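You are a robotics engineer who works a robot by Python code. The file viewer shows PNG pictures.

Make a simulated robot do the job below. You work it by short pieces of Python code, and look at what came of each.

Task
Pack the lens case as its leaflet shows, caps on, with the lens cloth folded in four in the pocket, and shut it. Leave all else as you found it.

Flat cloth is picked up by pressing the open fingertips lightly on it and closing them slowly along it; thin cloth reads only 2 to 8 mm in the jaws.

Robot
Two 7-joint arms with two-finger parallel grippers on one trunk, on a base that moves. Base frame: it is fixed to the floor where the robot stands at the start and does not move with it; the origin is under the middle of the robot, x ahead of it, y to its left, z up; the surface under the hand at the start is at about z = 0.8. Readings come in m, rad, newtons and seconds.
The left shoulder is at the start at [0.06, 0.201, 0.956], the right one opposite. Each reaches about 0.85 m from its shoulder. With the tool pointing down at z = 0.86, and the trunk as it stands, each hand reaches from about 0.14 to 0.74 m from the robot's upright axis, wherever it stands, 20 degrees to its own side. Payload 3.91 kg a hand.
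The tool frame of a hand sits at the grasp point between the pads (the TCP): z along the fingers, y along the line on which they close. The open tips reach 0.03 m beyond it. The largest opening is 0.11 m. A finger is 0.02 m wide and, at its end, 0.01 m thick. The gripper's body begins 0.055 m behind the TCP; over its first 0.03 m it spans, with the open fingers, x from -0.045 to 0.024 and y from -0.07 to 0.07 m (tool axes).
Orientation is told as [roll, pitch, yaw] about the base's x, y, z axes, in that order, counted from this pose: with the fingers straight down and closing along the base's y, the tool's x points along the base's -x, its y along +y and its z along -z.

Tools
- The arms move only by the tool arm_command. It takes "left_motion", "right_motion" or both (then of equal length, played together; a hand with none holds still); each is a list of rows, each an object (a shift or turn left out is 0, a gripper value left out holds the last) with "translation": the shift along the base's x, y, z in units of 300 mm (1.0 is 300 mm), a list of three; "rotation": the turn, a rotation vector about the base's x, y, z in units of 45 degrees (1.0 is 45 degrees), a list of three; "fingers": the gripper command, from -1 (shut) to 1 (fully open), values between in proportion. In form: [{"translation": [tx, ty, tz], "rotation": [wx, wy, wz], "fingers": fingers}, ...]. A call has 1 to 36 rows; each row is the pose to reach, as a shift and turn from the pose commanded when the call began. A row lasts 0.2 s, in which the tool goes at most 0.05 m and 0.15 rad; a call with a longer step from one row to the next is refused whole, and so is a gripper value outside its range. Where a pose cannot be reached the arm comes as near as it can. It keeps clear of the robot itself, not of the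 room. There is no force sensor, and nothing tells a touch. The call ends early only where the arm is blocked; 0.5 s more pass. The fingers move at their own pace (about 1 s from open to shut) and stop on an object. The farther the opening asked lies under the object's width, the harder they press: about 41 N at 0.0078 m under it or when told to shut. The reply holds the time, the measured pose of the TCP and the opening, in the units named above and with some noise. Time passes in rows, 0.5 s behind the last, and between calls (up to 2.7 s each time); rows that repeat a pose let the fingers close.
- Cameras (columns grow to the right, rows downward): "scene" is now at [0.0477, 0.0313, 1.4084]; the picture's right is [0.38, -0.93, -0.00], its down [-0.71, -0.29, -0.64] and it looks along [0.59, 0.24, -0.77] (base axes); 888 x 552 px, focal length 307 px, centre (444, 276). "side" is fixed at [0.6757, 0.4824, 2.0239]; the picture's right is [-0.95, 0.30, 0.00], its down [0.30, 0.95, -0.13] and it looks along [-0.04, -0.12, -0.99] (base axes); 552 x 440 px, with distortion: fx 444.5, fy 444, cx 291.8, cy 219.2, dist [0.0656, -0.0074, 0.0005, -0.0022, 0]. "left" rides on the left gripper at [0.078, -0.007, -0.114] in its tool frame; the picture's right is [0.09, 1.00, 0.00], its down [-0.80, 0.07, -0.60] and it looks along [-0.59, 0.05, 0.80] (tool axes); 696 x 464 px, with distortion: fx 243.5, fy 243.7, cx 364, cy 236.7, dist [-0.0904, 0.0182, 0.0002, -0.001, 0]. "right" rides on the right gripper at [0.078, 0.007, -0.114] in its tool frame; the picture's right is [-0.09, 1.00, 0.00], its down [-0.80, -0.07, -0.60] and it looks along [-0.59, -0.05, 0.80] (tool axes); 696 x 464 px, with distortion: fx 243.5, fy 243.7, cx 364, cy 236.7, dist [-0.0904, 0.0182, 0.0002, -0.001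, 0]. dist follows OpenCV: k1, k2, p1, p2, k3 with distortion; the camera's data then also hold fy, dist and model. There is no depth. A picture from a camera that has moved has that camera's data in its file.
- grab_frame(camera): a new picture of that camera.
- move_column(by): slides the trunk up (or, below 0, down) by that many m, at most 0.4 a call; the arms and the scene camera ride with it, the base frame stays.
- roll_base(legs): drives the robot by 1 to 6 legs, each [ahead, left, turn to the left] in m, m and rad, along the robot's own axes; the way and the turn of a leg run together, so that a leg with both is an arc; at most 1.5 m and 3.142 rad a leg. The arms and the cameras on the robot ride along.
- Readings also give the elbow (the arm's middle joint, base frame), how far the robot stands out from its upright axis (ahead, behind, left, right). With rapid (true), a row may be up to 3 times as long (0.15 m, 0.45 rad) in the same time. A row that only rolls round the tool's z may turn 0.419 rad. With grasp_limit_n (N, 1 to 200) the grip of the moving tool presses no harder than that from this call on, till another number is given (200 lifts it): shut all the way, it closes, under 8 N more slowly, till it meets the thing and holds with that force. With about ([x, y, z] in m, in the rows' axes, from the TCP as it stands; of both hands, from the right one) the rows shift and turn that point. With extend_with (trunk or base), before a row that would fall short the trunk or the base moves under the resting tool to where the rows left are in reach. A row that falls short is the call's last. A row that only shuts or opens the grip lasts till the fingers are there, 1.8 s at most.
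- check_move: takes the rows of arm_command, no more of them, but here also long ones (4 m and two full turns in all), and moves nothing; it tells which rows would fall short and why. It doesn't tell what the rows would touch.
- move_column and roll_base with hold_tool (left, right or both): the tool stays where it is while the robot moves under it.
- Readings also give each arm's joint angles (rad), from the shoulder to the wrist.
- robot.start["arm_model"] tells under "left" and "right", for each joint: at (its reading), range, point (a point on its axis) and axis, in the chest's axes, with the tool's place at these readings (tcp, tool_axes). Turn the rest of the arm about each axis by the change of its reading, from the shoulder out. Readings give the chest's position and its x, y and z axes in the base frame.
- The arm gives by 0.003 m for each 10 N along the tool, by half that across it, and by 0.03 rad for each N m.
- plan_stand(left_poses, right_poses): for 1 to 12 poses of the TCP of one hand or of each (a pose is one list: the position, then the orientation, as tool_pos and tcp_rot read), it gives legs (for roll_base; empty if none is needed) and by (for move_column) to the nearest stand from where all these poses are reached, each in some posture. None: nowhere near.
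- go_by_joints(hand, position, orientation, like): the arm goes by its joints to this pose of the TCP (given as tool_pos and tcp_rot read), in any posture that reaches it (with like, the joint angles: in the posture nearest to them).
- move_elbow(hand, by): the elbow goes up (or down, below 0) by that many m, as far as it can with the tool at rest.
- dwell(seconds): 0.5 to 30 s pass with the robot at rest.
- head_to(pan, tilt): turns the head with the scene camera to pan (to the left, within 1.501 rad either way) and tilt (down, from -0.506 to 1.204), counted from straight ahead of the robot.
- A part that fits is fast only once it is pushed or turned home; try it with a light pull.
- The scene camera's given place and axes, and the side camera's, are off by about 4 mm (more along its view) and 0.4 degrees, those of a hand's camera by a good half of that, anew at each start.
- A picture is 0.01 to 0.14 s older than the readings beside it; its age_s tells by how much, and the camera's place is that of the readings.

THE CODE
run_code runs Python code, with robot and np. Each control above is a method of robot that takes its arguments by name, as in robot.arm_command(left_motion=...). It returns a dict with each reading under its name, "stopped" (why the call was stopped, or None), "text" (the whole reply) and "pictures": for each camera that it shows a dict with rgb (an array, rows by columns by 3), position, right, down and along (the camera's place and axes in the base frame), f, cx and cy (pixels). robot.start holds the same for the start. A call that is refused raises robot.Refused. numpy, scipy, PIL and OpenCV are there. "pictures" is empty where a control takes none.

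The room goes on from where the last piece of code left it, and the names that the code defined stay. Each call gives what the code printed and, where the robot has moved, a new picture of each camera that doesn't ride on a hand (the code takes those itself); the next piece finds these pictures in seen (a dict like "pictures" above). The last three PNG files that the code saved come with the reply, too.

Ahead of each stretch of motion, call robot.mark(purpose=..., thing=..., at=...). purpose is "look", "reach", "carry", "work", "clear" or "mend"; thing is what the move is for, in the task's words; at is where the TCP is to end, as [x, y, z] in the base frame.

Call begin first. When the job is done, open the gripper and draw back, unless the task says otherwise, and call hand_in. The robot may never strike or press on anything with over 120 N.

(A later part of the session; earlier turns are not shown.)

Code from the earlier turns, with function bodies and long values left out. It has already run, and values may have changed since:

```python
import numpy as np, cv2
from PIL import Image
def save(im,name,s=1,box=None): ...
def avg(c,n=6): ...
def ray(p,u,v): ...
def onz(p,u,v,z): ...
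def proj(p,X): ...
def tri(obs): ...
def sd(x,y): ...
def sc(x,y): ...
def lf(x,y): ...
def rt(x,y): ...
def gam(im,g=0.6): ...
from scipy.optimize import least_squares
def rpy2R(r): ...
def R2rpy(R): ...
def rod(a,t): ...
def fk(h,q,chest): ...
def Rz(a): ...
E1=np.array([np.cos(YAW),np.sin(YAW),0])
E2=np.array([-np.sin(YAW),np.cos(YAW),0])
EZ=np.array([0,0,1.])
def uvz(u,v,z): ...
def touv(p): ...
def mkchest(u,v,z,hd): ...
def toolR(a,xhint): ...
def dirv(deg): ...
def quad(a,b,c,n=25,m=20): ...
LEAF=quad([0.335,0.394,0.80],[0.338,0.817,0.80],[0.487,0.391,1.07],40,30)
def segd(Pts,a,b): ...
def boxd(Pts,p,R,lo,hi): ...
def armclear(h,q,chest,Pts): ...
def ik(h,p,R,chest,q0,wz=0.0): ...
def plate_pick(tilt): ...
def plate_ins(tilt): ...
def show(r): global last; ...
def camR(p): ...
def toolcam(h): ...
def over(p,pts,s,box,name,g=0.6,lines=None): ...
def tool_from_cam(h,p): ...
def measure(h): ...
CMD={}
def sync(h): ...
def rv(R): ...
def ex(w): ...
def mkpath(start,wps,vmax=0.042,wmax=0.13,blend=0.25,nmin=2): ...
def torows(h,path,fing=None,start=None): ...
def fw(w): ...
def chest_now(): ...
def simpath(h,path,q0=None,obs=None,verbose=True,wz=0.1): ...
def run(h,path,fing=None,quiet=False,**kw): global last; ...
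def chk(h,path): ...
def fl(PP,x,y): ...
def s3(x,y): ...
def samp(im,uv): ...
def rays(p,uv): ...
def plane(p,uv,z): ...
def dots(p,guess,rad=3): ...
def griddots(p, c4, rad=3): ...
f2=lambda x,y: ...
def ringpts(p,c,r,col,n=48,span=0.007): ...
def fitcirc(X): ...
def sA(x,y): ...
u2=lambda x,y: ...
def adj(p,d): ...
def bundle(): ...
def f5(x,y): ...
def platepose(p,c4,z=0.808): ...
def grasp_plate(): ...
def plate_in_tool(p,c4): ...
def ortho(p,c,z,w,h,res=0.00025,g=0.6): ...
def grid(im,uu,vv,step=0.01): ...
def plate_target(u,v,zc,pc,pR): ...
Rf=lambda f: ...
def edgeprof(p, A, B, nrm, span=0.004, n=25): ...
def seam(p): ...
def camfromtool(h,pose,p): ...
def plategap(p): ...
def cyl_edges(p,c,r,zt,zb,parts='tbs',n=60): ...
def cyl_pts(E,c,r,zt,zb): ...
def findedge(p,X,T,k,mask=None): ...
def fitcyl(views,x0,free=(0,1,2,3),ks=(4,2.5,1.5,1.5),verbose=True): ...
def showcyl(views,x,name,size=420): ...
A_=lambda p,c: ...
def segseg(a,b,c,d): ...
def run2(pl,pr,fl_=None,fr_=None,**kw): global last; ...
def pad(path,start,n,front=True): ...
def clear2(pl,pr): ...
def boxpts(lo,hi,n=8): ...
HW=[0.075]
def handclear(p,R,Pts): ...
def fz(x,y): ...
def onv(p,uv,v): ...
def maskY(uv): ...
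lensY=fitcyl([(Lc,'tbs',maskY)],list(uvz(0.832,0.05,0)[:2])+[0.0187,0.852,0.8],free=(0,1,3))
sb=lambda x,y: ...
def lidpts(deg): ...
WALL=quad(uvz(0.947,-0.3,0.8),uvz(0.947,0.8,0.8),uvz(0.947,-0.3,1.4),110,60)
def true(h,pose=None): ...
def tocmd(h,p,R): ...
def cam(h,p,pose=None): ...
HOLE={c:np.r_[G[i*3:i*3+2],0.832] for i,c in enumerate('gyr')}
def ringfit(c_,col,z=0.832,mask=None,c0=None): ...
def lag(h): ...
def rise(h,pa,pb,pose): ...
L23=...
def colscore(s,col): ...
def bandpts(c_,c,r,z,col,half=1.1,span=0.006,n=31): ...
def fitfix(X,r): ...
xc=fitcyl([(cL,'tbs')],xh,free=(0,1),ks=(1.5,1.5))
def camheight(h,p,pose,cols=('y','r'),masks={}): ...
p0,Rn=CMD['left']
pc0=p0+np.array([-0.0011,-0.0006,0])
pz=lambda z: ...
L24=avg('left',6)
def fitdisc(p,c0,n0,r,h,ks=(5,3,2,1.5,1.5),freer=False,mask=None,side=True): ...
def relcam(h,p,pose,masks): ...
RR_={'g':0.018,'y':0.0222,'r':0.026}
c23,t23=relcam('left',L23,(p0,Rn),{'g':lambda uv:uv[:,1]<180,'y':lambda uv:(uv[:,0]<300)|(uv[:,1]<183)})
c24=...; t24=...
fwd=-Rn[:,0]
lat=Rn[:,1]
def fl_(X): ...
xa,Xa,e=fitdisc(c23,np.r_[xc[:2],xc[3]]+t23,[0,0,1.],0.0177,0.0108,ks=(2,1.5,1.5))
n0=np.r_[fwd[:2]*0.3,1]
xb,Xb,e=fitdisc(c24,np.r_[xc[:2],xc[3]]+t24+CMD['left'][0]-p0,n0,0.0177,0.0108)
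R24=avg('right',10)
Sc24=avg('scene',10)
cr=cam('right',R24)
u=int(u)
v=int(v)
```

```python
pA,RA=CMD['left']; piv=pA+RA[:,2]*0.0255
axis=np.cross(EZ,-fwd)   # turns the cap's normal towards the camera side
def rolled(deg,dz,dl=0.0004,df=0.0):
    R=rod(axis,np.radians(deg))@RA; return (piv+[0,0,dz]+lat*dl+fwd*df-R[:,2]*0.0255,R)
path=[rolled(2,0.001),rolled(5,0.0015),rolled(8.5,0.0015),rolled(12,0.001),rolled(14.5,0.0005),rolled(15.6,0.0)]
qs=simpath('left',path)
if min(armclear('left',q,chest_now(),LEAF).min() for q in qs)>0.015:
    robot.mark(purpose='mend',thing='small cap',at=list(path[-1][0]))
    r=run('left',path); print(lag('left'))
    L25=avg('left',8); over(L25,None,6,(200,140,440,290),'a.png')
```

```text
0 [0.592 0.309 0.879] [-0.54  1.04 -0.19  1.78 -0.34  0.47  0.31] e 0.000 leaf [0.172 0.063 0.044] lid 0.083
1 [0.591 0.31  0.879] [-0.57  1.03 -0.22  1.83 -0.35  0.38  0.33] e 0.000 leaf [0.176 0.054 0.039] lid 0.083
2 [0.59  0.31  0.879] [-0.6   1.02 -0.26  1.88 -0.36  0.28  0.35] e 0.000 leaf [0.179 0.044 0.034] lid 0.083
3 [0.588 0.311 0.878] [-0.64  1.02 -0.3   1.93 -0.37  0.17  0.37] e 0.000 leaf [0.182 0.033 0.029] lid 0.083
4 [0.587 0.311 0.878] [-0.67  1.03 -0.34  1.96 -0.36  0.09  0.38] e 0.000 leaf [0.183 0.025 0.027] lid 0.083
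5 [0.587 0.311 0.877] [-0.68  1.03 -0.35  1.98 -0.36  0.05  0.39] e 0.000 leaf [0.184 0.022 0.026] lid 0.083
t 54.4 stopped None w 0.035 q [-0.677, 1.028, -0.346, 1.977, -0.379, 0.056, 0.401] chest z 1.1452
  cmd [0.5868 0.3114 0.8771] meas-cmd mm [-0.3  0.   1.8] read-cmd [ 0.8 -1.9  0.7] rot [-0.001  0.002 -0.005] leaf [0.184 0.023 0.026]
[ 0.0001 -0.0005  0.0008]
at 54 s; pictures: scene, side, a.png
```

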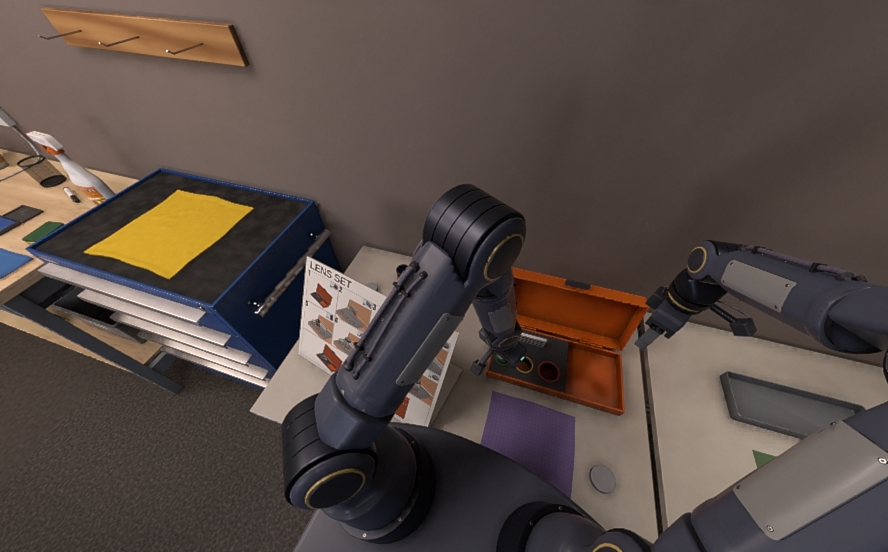

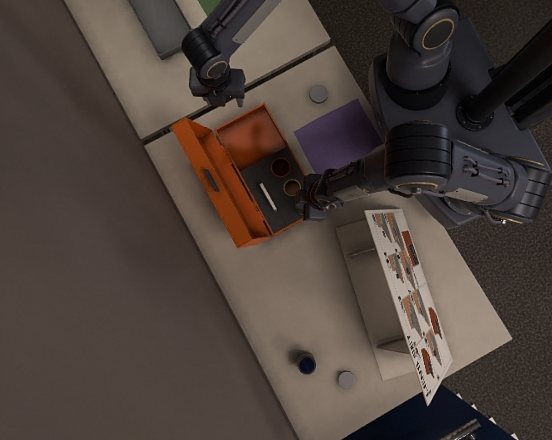

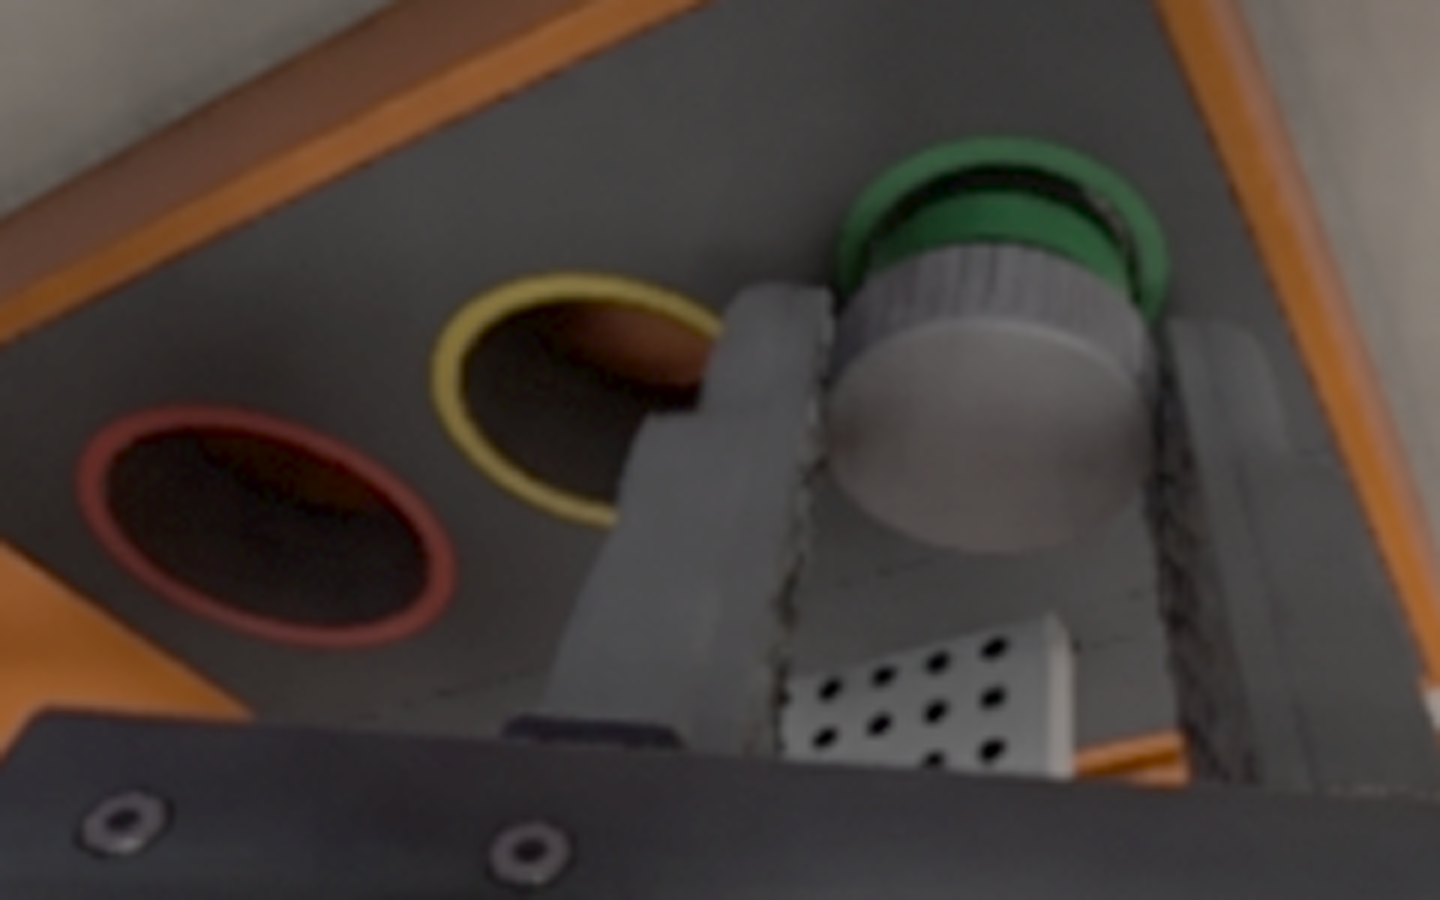

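```python
robot.mark(purpose='work',thing='small cap',at=list(rolled(15.6,-0.003)[0]))
mk25={'g':lambda uv:uv[:,1]<183,'y':lambda uv:(uv[:,0]<295)|(uv[:,1]<191),'r':None}
c25,t25=relcam('left',L25,CMD['left'],mk25); pose25=CMD['left']
r=run('left',[rolled(15.6,dz) for dz in (-0.003,-0.006,-0.009,-0.012)]); print(lag('left'))
L26=avg('left',8); c26,t26=relcam('left',L26,pose25,mk25); print('moved',1000*(t26-t25))
xb,Xb,e=fitdisc(c26,np.r_[HOLE['g'][:2],0.860],[0,0,1.],0.0177,0.0108); print('now',fl_(xb),xb,np.degrees(np.arctan(xb[3:5]@fwd[:2])),np.degrees(np.arctan(xb[3:5]@lat[:2])),e)
Image.fromarray(np.hstack([over(c25,None,9,(325,145,405,245),None),over(c26,Xb,9,(325,145,405,245),None)])).save('a.png')
```

```text
cam shift mm [-1.08 -0.41  2.25] res 0.084 [47, 62, 120]
t 55.6 stopped None w 0.0349 q [-0.679, 1.049, -0.356, 1.974, -0.375, 0.03, 0.405] chest z 1.1463
  cmd [0.5868 0.3114 0.8651] meas-cmd mm [1.1 0.1 8.9] read-cmd [ 1.4 -0.2  7.9] rot [-0.002 -0.007 -0.003] leaf [0.184 0.02  0.026]
[0.001  0.0004 0.0079]
cam shift mm [-0.35  0.31 -1.88] res 0.105 [48, 57, 120]
moved [ 0.7308  0.7144 -4.1386]
now [-3.02 -0.56] [ 0.5921  0.3089  0.8614  0.0222 -0.0062  0.0177] 1.3200551893415167 0.060258726613202904 0.16240590498965685
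at 56 s; pictures: scene, side, a.png
```

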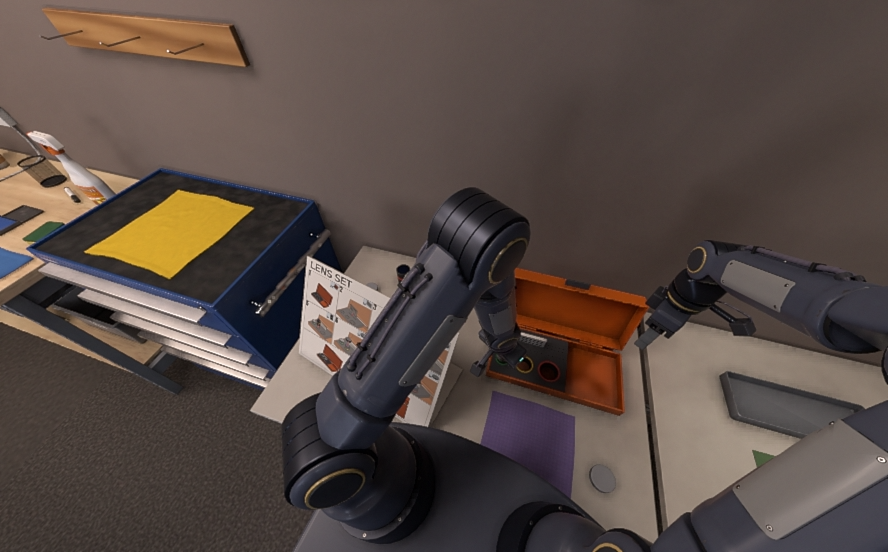

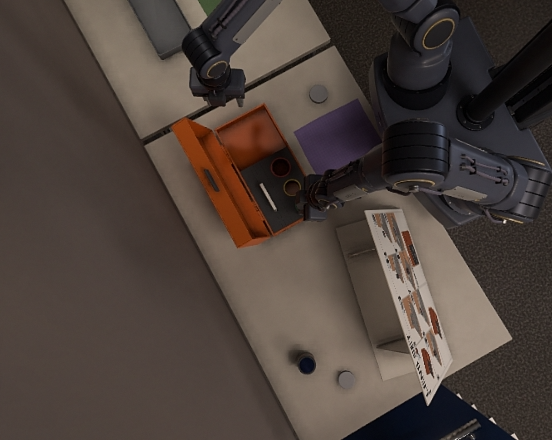

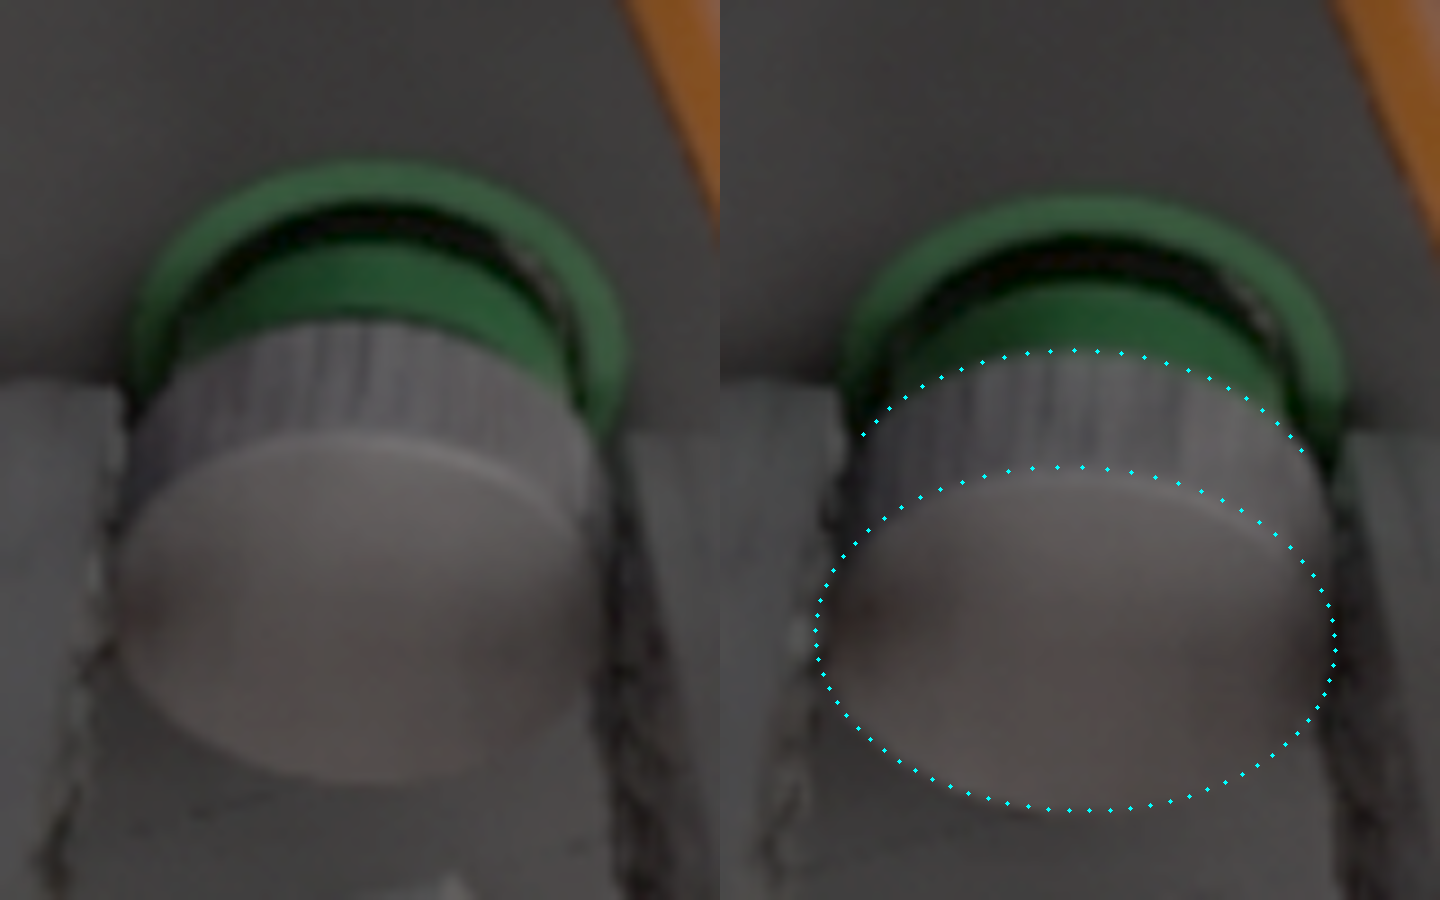

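```python
r=run('left',[rolled(15.6,dz) for dz in (-0.007,-0.003,0.0)]); print(lag('left'))
L27=avg('left',8); c27,t27=relcam('left',L27,pose25,mk25); print('moved',1000*(t27-t26))
Image.fromarray(np.hstack([over(c26,None,9,(325,145,405,245),None),over(c27,None,9,(325,145,405,245),None)])).save('a.png')
```

```text
t 56.4 stopped None w 0.035 q [-0.677, 1.028, -0.347, 1.977, -0.377, 0.054, 0.4] chest z 1.1447
  cmd [0.5868 0.3114 0.8771] meas-cmd mm [-0.2  0.3  0.9] read-cmd [ 1.  -1.1 -0.8] rot [ 0.001  0.001 -0.005] leaf [0.184 0.022 0.026]
[ 0.0002  0.     -0.0004]
cam shift mm [-0.74  0.45  1.52] res 0.081 [55, 62, 120]
moved [-0.3859  0.145   3.4077]
at 56 s; pictures: scene, side, a.png
```

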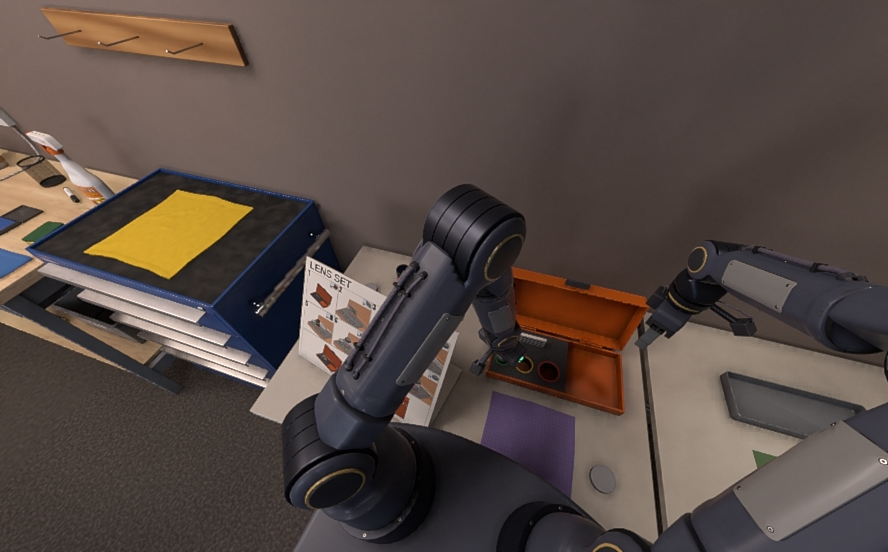

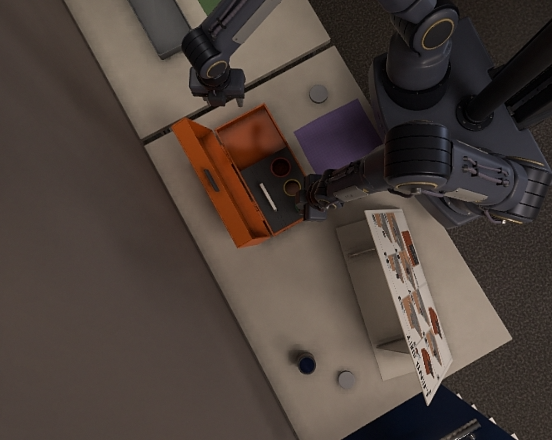

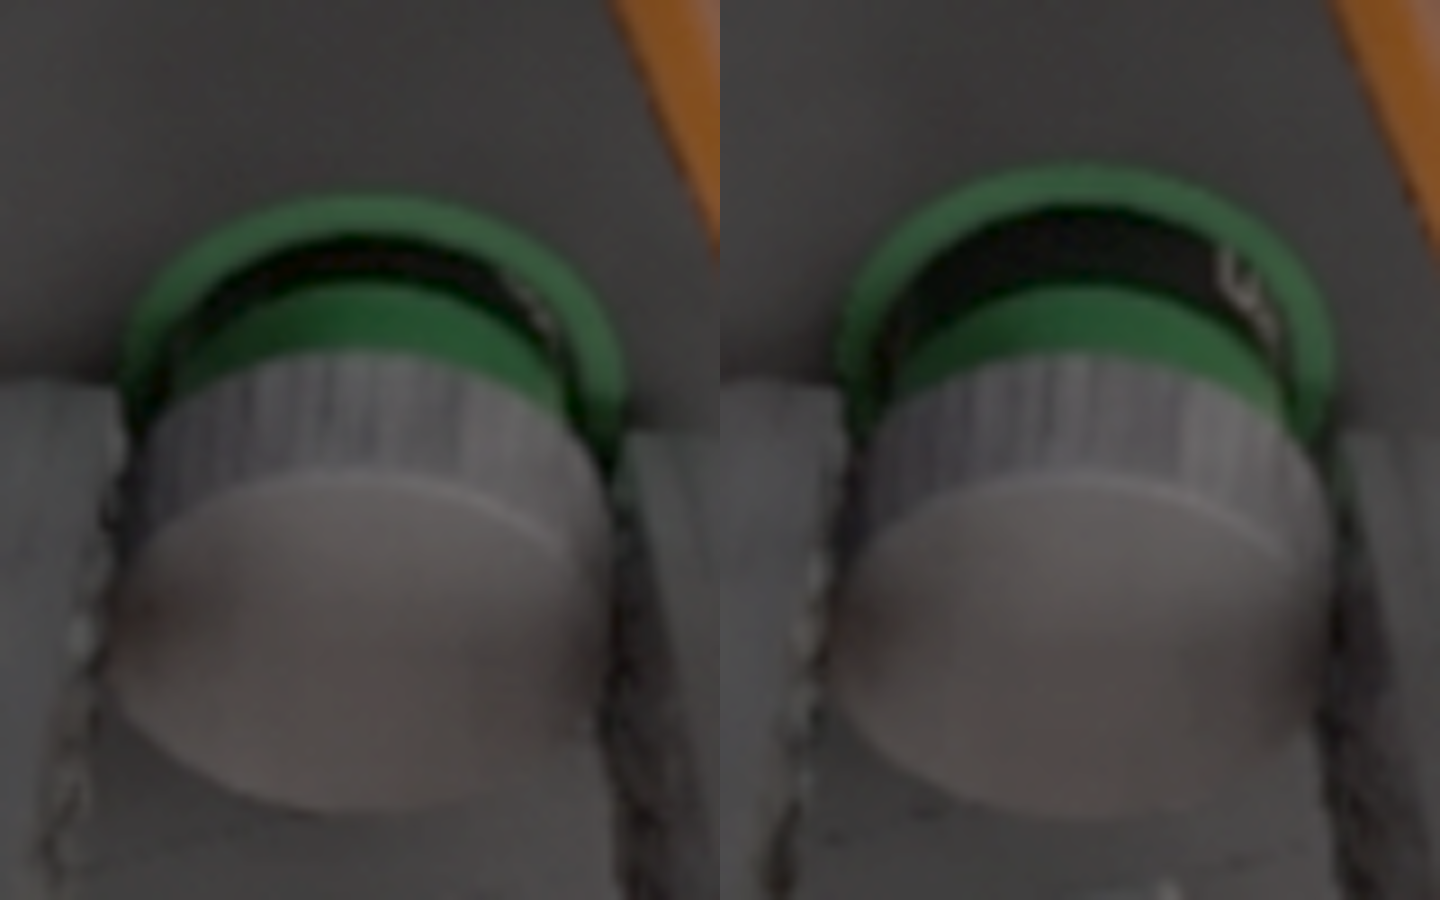

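```python
HG=np.array([0.7575,0.833])
def lidpose(deg,v=0.145):
    a=np.radians(deg); d=np.array([-np.cos(a),np.sin(a)]); n=np.array([np.sin(a),np.cos(a)])
    c=HG+0.157*d+0.0222*n
    tl=np.radians((105-deg)*0.56); be=np.radians(10*max(0,(deg-60))/45)
    dn=np.sin(tl)*E1-np.cos(tl)*EZ
    return uvz(c[0],v,c[1]),toolR(np.cos(be)*dn-np.sin(be)*E2,E2)
sd_=rolled(15.6,-0.0045)
pf,Rfk=lidpose(105); print(touv(pf))
pl=mkpath(sd_,[(sd_[0]+[0,0,0.05]+0.008*fwd,rod(axis,np.radians(8))@RA),(uvz(0.70,0.16,1.045),toolR(-EZ,dirv(125))),(pf+[0,0,0.065],Rfk),(pf,Rfk)],vmax=0.038)
HW[0]=0.047
qs=simpath('left',pl)
arc=[lidpose(d) for d in (102,96,88,80,72,64,56,50,46.5,45)]
q=qs[-1]; qa=simpath('left',arc,q0=q)
RY=toolR(-EZ,dirv(231.7)); pY=np.r_[lensY[:2],0.8665]
LID45=lidpts(45); HW[0]=0.042
prr=mkpath(CMD['right'],[(uvz(0.82,-0.02,1.0),RY),(pY+[0,0,0.07],RY),(pY,RY)])
qr=simpath('right',prr,verbose=False); ch=chest_now()
pa,Ra,Ja=fk('left',qa[-1],ch)
for q_ in qr:
    pb,Rb,Jb=fk('right',q_,ch); A=[Ja[1],Ja[3],Ja[5],pa]; B=[Jb[1],Jb[3],Jb[5],pb]
    print(np.round(q_,2),'lid %.3f wall %.3f arms %.3f'%(armclear('right',q_,ch,LID45).min(),armclear('right',q_,ch,WALL).min(),min(segseg(A[i],A[i+1],B[j],B[j+1]) for i in range(3) for j in range(3))))
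```

```text
[0.8196 0.145  0.9789]
0 [0.59  0.31  0.891] [-0.64  0.98 -0.3   1.94 -0.37  0.18  0.37] e 0.000 leaf [0.188 0.036 0.025] lid 0.085
1 [0.597 0.309 0.925] [-0.6   0.9  -0.22  1.86 -0.35  0.42  0.29] e 0.000 leaf [0.195 0.069 0.022] lid 0.088
2 [0.608 0.307 0.95 ] [-0.56  0.86 -0.16  1.8  -0.35  0.56  0.16] e 0.000 leaf [0.197 0.095 0.032] lid 0.082
3 [0.619 0.305 0.974] [-0.53  0.83 -0.11  1.72 -0.36  0.69  0.02] e 0.000 leaf [0.199 0.122 0.049] lid 0.077
4 [0.63  0.303 0.998] [-0.5   0.82 -0.06  1.64 -0.36  0.82 -0.11] e 0.000 leaf [0.199 0.148 0.064] lid 0.073
5 [0.644 0.301 1.02 ] [-0.48  0.82 -0.02  1.55 -0.36  0.94 -0.25] e 0.000 leaf [0.199 0.171 0.086] lid 0.061
6 [0.664 0.301 1.035] [-0.45  0.84  0.02  1.45 -0.36  1.02 -0.4 ] e 0.000 leaf [0.195 0.189 0.114] lid 0.044
7 [0.691 0.302 1.043] [-0.4   0.88  0.06  1.33 -0.36  1.08 -0.56] e 0.000 leaf [0.187 0.199 0.147] lid 0.029
8 [0.724 0.304 1.044] [-0.34  0.94  0.1   1.19 -0.35  1.12 -0.74] e 0.000 leaf [0.175 0.202 0.184] lid 0.026
9 [0.757 0.307 1.042] [-0.29  1.02  0.14  1.03 -0.34  1.17 -0.91] e 0.000 leaf [0.159 0.197 0.218] lid 0.023
10 [0.772 0.308 1.021] [-0.26  1.09  0.15  0.96 -0.34  1.16 -1.  ] e 0.000 leaf [0.145 0.182 0.23 ] lid 0.003
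11 [0.773 0.308 0.992] [-0.25  1.13  0.14  0.98 -0.34  1.1  -1.01] e 0.000 leaf [0.136 0.168 0.229] lid 0.000
12 [0.773 0.308 0.979] [-0.25  1.15  0.13  0.99 -0.34  1.08 -1.01] e 0.000 leaf [0.133 0.162 0.228] lid 0.000
0 [0.766 0.307 0.982] [-0.27  1.11  0.11  1.06 -0.35  1.02 -0.98] e 0.000 leaf [0.141 0.167 0.219] lid 0.000
1 [0.75  0.303 0.987] [-0.31  1.04  0.07  1.19 -0.38  0.93 -0.92] e 0.000 leaf [0.157 0.171 0.201] lid 0.000
2 [0.729 0.299 0.991] [-0.39  0.97  0.01  1.35 -0.44  0.8  -0.82] e 0.000 leaf [0.173 0.167 0.178] lid 0.000
3 [0.707 0.295 0.991] [-0.49  0.92 -0.07  1.49 -0.5   0.69 -0.7 ] e 0.000 leaf [0.187 0.157 0.149] lid 0.000
4 [0.686 0.29  0.989] [-0.62  0.89 -0.18  1.62 -0.57  0.57 -0.56] e 0.000 leaf [0.197 0.144 0.119] lid 0.018
5 [0.665 0.286 0.984] [-0.77  0.9  -0.31  1.73 -0.64  0.47 -0.4 ] e 0.000 leaf [0.205 0.129 0.09 ] lid 0.038
6 [0.644 0.282 0.976] [-0.95  0.94 -0.48  1.84 -0.69  0.33 -0.24] e 0.000 leaf [0.212 0.114 0.062] lid 0.058
7 [0.63  0.279 0.968] [-1.1   1.01 -0.61  1.91 -0.69  0.21 -0.13] e 0.000 leaf [0.217 0.103 0.046] lid 0.073
8 [0.622 0.277 0.962] [-1.18  1.06 -0.68  1.95 -0.68  0.14 -0.07] e 0.000 leaf [0.218 0.098 0.04 ] lid 0.082
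9 [0.619 0.276 0.96 ] [-1.22  1.09 -0.71  1.96 -0.67  0.11 -0.04] e 0.000 leaf [0.218 0.097 0.04 ] lid 0.085
[ 0.    0.64 -0.03  1.49 -0.39  1.03 -0.88] lid 0.028 wall 0.169 arms 0.241
[-0.05  0.75 -0.05  1.37 -0.37  1.06 -0.78] lid 0.037 wall 0.138 arms 0.230
[-0.09  0.86 -0.06  1.22 -0.34  1.1  -0.68] lid 0.054 wall 0.107 arms 0.217
[-0.12  0.97 -0.07  1.09 -0.32  1.13 -0.59] lid 0.064 wall 0.082 arms 0.204
[-0.15  1.06 -0.08  1.02 -0.31  1.13 -0.53] lid 0.059 wall 0.069 arms 0.191
[-0.18  1.13 -0.09  0.99 -0.3   1.09 -0.49] lid 0.042 wall 0.064 arms 0.178
[-0.19  1.21 -0.09  0.97 -0.3   1.04 -0.47] lid 0.019 wall 0.062 arms 0.170
[-0.17  1.27 -0.1   0.95 -0.3   0.99 -0.47] lid 0.007 wall 0.062 arms 0.166
[-0.17  1.3  -0.11  0.94 -0.3   0.97 -0.47] lid 0.007 wall 0.062 arms 0.164
at 56 s; pictures: none, as the robot has not moved
```

```python
robot.mark(purpose='clear',thing='small cap',at=list(sd_[0]))
r=run('left',[sd_,sd_],fing=[None,fw(0.05)])
L28=avg('left',4)
pl=mkpath(sd_,[(sd_[0]+[0,0,0.05]+0.014*fwd,rod(axis,np.radians(6))@RA),(uvz(0.70,0.16,1.045),toolR(-EZ,dirv(125))),(pf+[0,0,0.07],Rfk),(pf,Rfk)],vmax=0.038)
robot.mark(purpose='reach',thing='lid of the lens case',at=list(pf))
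r=run('left',pl,fing=[None]*2+[fw(0.064)]*(len(pl)-2)); print(lag('left'))
L29=avg('left',4)
Image.fromarray(np.hstack([over(L28,None,4,(300,110,430,290),None),over(L29,None,4,(220,110,500,290),None)])).save('a.png')
```

```text
t 57.3 stopped None w 0.0495 q [-0.674, 1.045, -0.351, 1.974, -0.375, 0.044, 0.4] chest z 1.1449
  cmd [0.5868 0.3114 0.8726] meas-cmd mm [0.3 1.4 1.6] read-cmd [ 2.1  0.4 -0.3] rot [ 0.001  0.006 -0.005] leaf [0.182 0.02  0.027]
t 60.4 stopped None w 0.0636 q [-0.215, 1.15, 0.211, 0.991, -0.414, 1.091, -0.969] chest z 1.1449
  cmd [0.7731 0.3082 0.9789] meas-cmd mm [-0.5  2.1  0.9] read-cmd [-0.4 -0.6 -1. ] rot [0.003 0.004 0.002] leaf [0.129 0.16  0.227]
[-0.0007  0.0011 -0.0006]
at 60 s; pictures: scene, side, a.png
```

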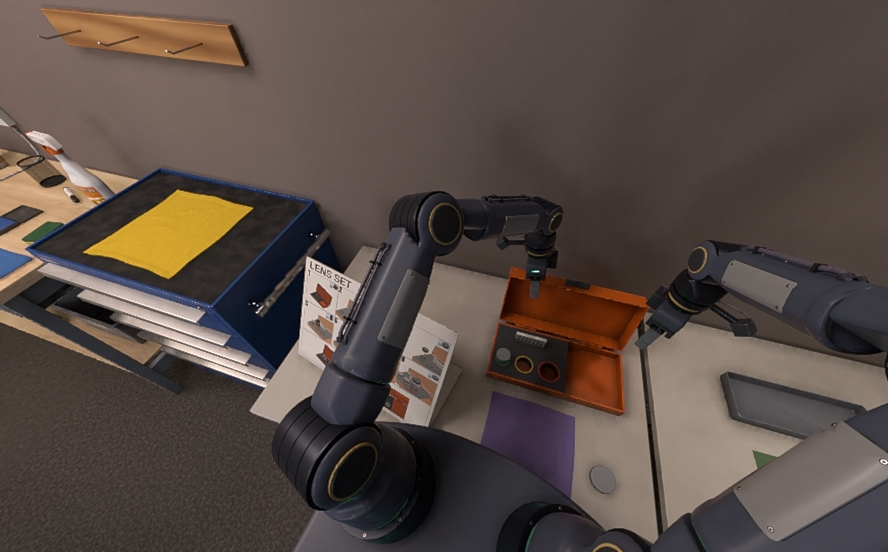

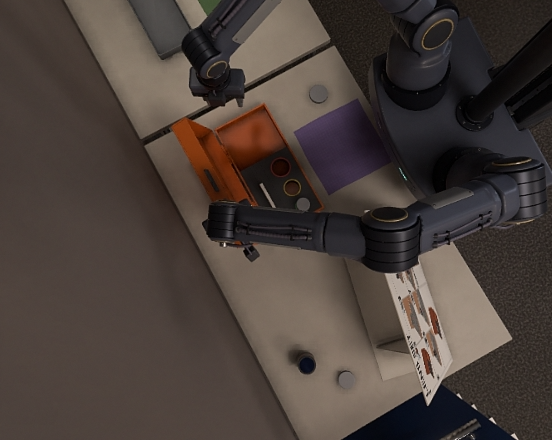

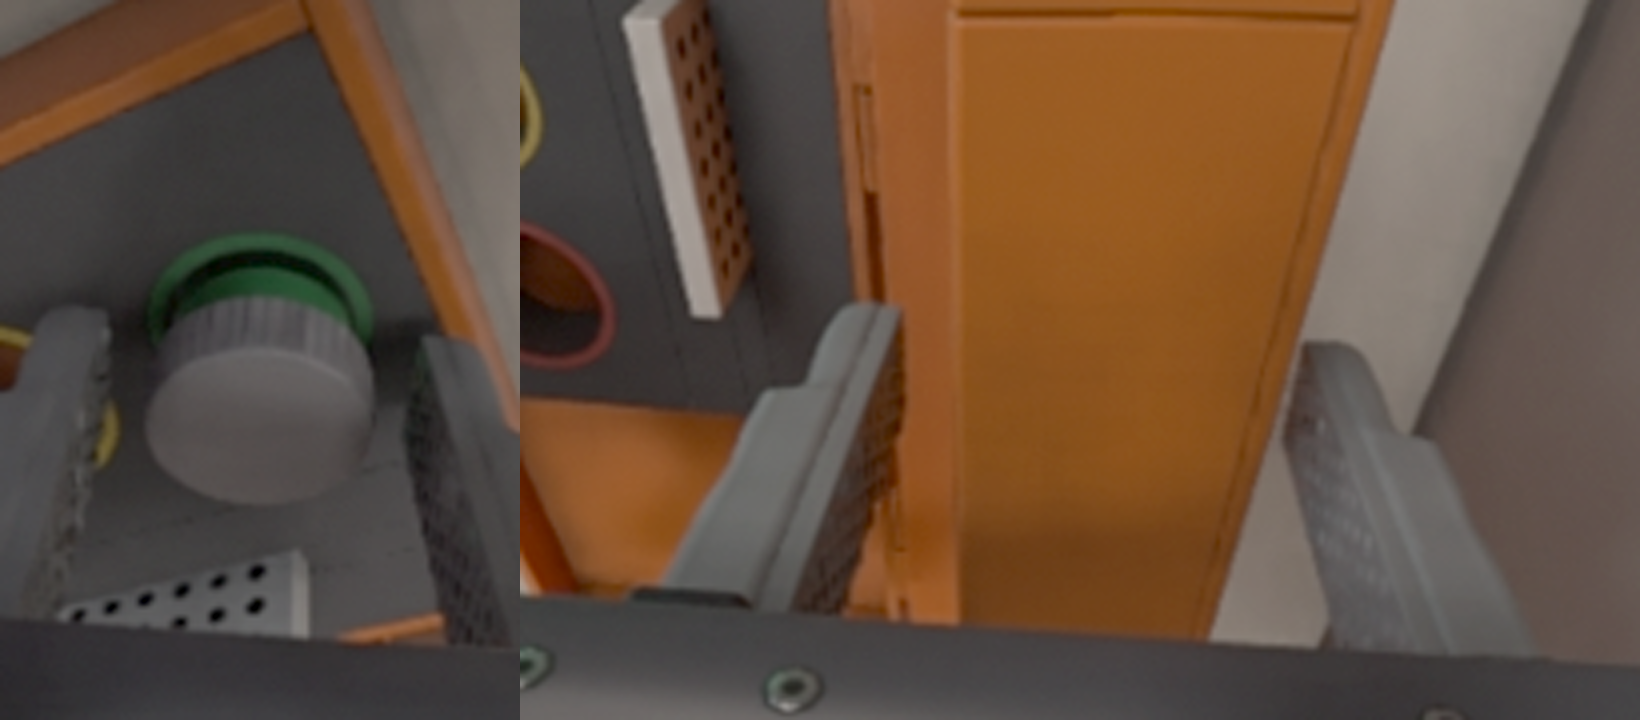

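```python
robot.mark(purpose='work',thing='lid of the lens case',at=list(arc[-1][0]))
r=run('left',arc); print(lag('left'))
L30=avg('left',3)
ok=r['stopped'] is None and np.linalg.norm(lag('left'))<0.006
if ok:
    prr=mkpath(CMD['right'],[(uvz(0.82,-0.02,1.01),RY),(pY+[0,0,0.06],RY)])
    robot.mark(purpose='reach',thing='yellow lens',at=list(pY))
    r=run('right',prr,fing=fw(0.054))
R30=avg('right',6)
Image.fromarray(np.hstack([over(L30,None,3,(220,60,500,290),None),over(R30,None,3,(220,60,500,290),None)])).save('a.png')
```

```text
t 62.8 stopped None w 0.0638 q [-1.169, 1.052, -0.637, 1.963, -1.021, 0.162, 0.271] chest z 1.1448
  cmd [0.619  0.2763 0.9597] meas-cmd mm [-2.  -0.9  1.4] read-cmd [-0.1 -3.6 -0.1] rot [-0.001  0.001 -0.003] leaf [0.218 0.099 0.042]
[-0.0013 -0.0018  0.0002]
t 64.8 stopped None w 0.0534 q [-0.185, 1.176, -0.066, 0.988, -0.328, 1.056, -0.456] chest z 1.1453
  cmd [0.8022 0.2143 0.9265] meas-cmd mm [0.6 1.6 0.8] read-cmd [ 1.1 -0.2  1. ] rot [-0.    -0.003  0.002] leaf [0.29  0.28  0.303]
at 65 s; pictures: scene, side, a.png
```

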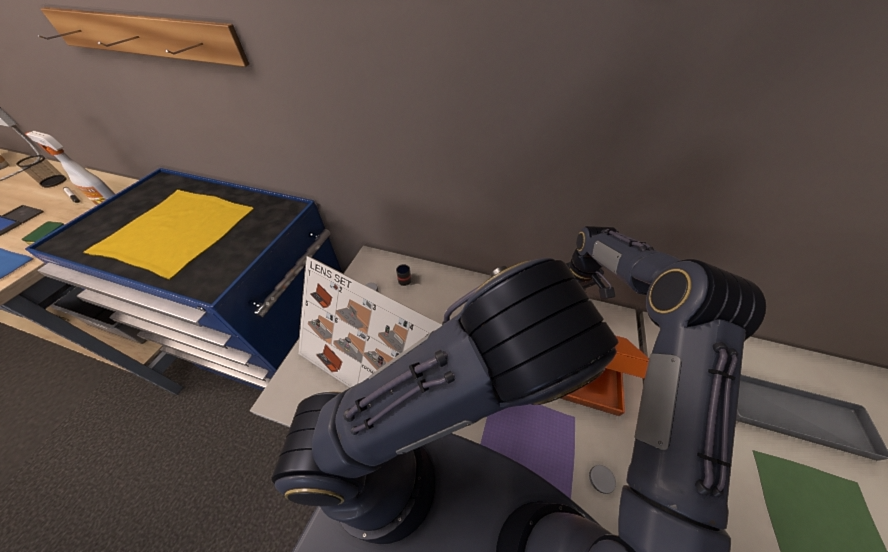

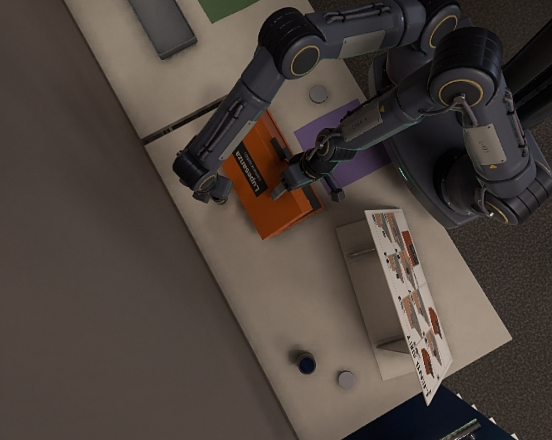

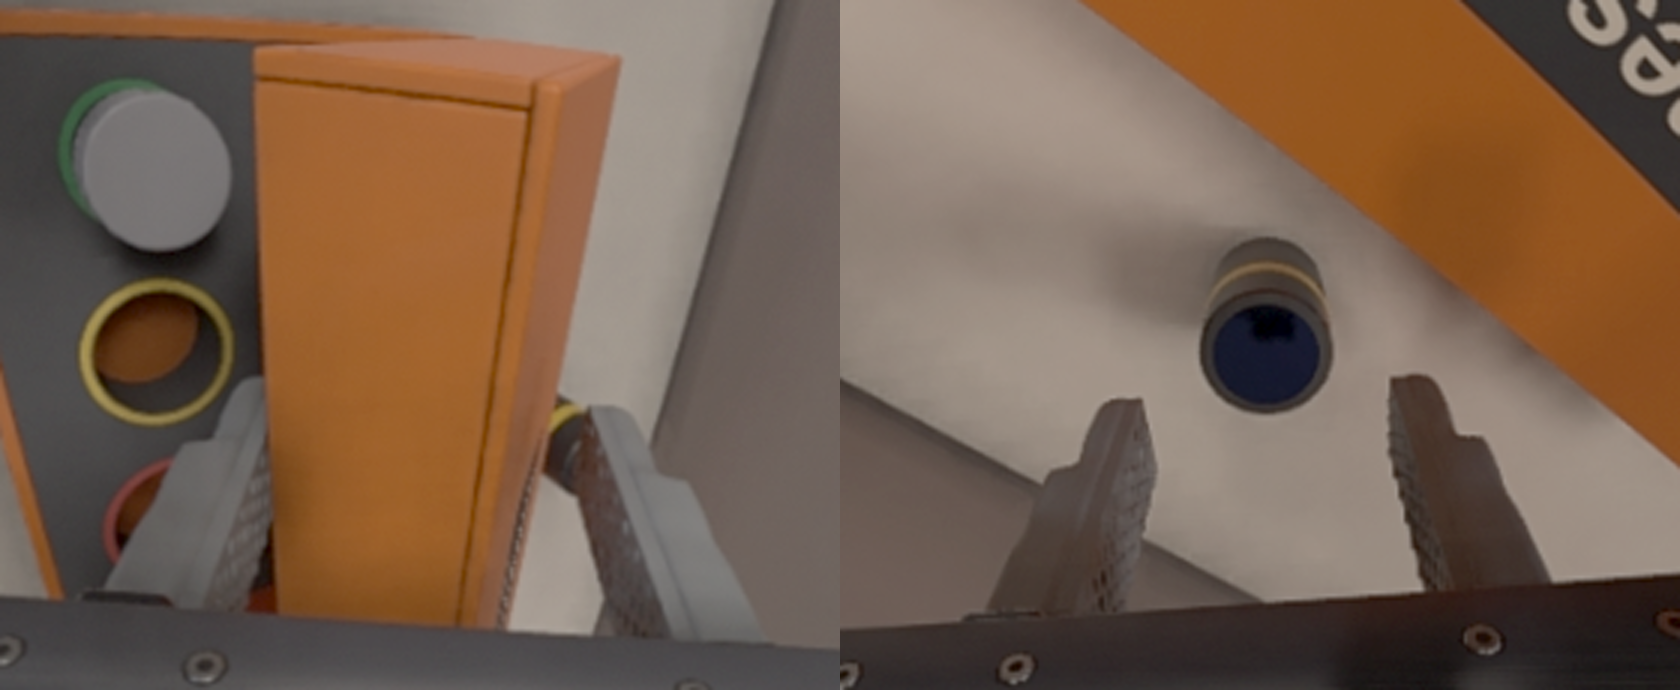

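```python
cR=cam('right',R30); y1=fitcyl([(cR,'tbs')],lensY); showcyl([(cR,'tbs')],y1,'b.png',400)
gR=tocmd('right',np.r_[y1[:2],0.8625],RY)
r=run('right',mkpath(CMD['right'],[gR],vmax=0.022)); print(lag('right'))
R31=avg('right',3); y2=fitcyl([(cam('right',R31),'tbs')],y1,free=(0,1))
if np.linalg.norm(y2[:2]-y1[:2])<0.002 and lag('right')[2]<0.003:
    r=run('right',[CMD['right']],fing=-1)
R32=avg('right',6); lensY_h=fitcyl([(cam('right',R32),'tbs')],y2); poseY=CMD['right']
Image.fromarray(np.hstack([over(R31,None,5,(290,130,440,270),None),over(R32,None,5,(290,130,440,270),None)])).save('a.png')
```

```text
cyl [0.8056 0.2149 0.0185 0.8521 0.8   ] uv [0.8324 0.0471] med res 0.11 106
t 66.3 stopped None w 0.0534 q [-0.15, 1.309, -0.073, 0.935, -0.337, 0.969, -0.457] chest z 1.1453
  cmd [0.8042 0.215  0.862 ] meas-cmd mm [ 1.3  0.  -0.1] read-cmd [0.7 0.3 1. ] rot [ 0.001 -0.001  0.004] leaf [0.271 0.262 0.318]
[-0.0003  0.0003 -0.0001]
cyl [0.8053 0.2142 0.0185 0.8521 0.8   ] uv [0.832  0.0464] med res 0.11 106
t 67.5 stopped None w 0.0367 q [-0.15, 1.311, -0.072, 0.93, -0.335, 0.974, -0.457] chest z 1.1453
  cmd [0.8042 0.215  0.862 ] meas-cmd mm [-0.2  1.   0.3] read-cmd [0.7 0.8 1.1] rot [0.003 0.004 0.004] leaf [0.27  0.262 0.318]
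cyl [0.8054 0.2143 0.0186 0.852  0.8   ] uv [0.8322 0.0465] med res 0.12 102
at 68 s; pictures: scene, side, b.png, a.png
```

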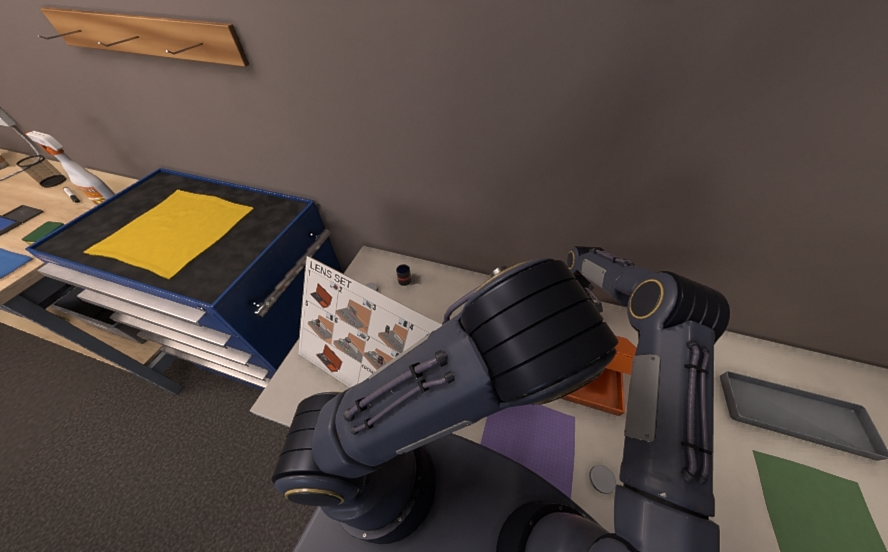

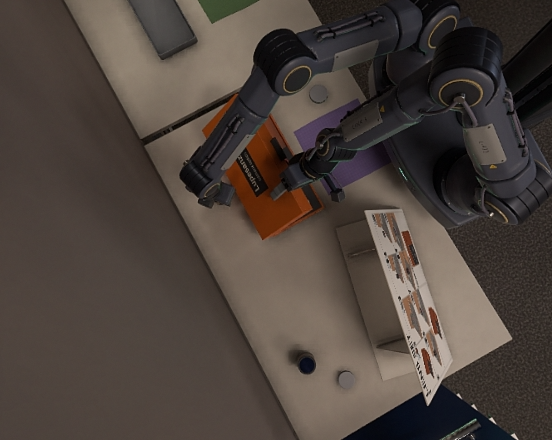

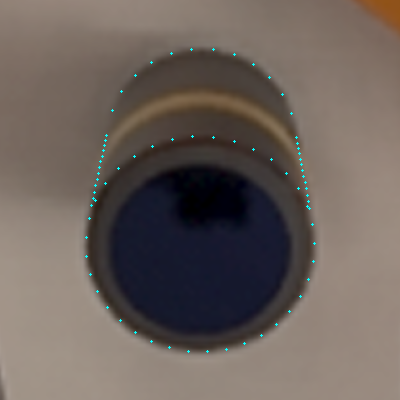

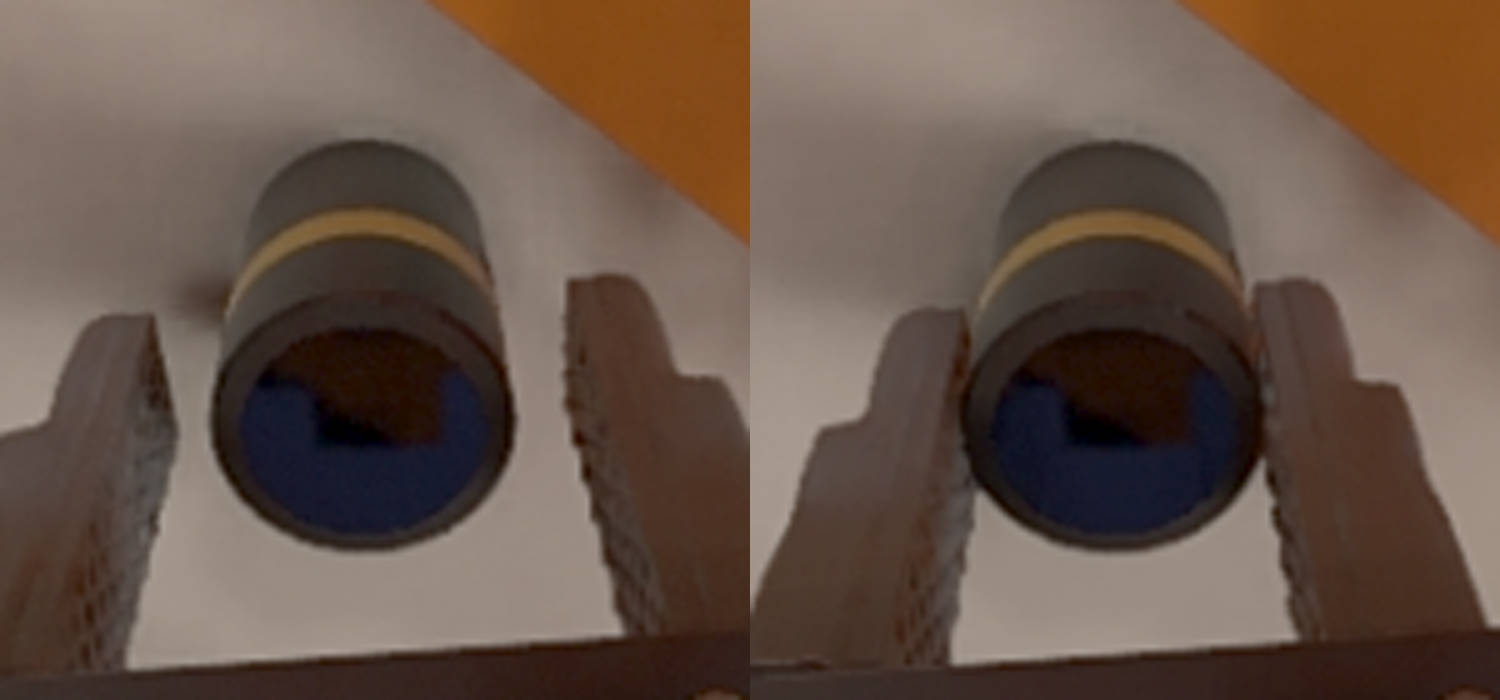

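```python
p0,_=CMD['right']
prr=mkpath(CMD['right'],[(p0+[0,0,0.07]+0.003*E1,None),(uvz(0.81,-0.05,1.07),None),(uvz(0.67,-0.08,1.075),None)])
back=[lidpose(d) for d in (48,54,62,70,78,86,94,100,104,105)]
k=len(prr)-2; pl=[CMD['left']]*k+back; pr=pad(prr,CMD['right'],len(pl),False)
LID=LID45; c,ql,qr=clear2(pl,pr); LID=lidpts(105); print(np.round(c[:,5:].T,3))
if c[:,6].min()>0.15:
    robot.mark(purpose='carry',thing='yellow lens',at=list(prr[-1][0]))
    r=run2(pl,pr)
    L33=avg('left',3)
    Image.fromarray(np.hstack([over(L29,None,3,(220,60,500,290),None),over(L33,None,3,(220,60,500,290),None)])).save('a.png')
```

```text
[[0.009 0.027 0.049 0.068 0.087 0.096 0.093 0.078 0.067 0.068 0.068 0.068 0.068 0.068 0.068 0.068 0.068 0.068 0.068]
 [0.171 0.176 0.185 0.197 0.207 0.216 0.226 0.236 0.24  0.233 0.228 0.226 0.23  0.237 0.248 0.261 0.272 0.279 0.281]]
t 71.8 stopped None
left w 0.0635 q [-0.206, 1.154, 0.23, 0.984, -0.429, 1.094, -0.965] 
  cmd [0.7731 0.3082 0.9789] meas-cmd [0.6 0.6 1.4] read-cmd [ 1.4 -0.8  0.5] rot [-0.001  0.003 -0.001]
right w 0.0367 q [-0.082, 0.456, -0.086, 1.658, -0.358, 1.058, -0.6] 
  cmd [0.6723 0.0575 1.075 ] meas-cmd [-0.4 -0.2  1.1] read-cmd [-0.5  0.1  2.9] rot [0.004 0.002 0.002]
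at 72 s; pictures: scene, side, a.png
```

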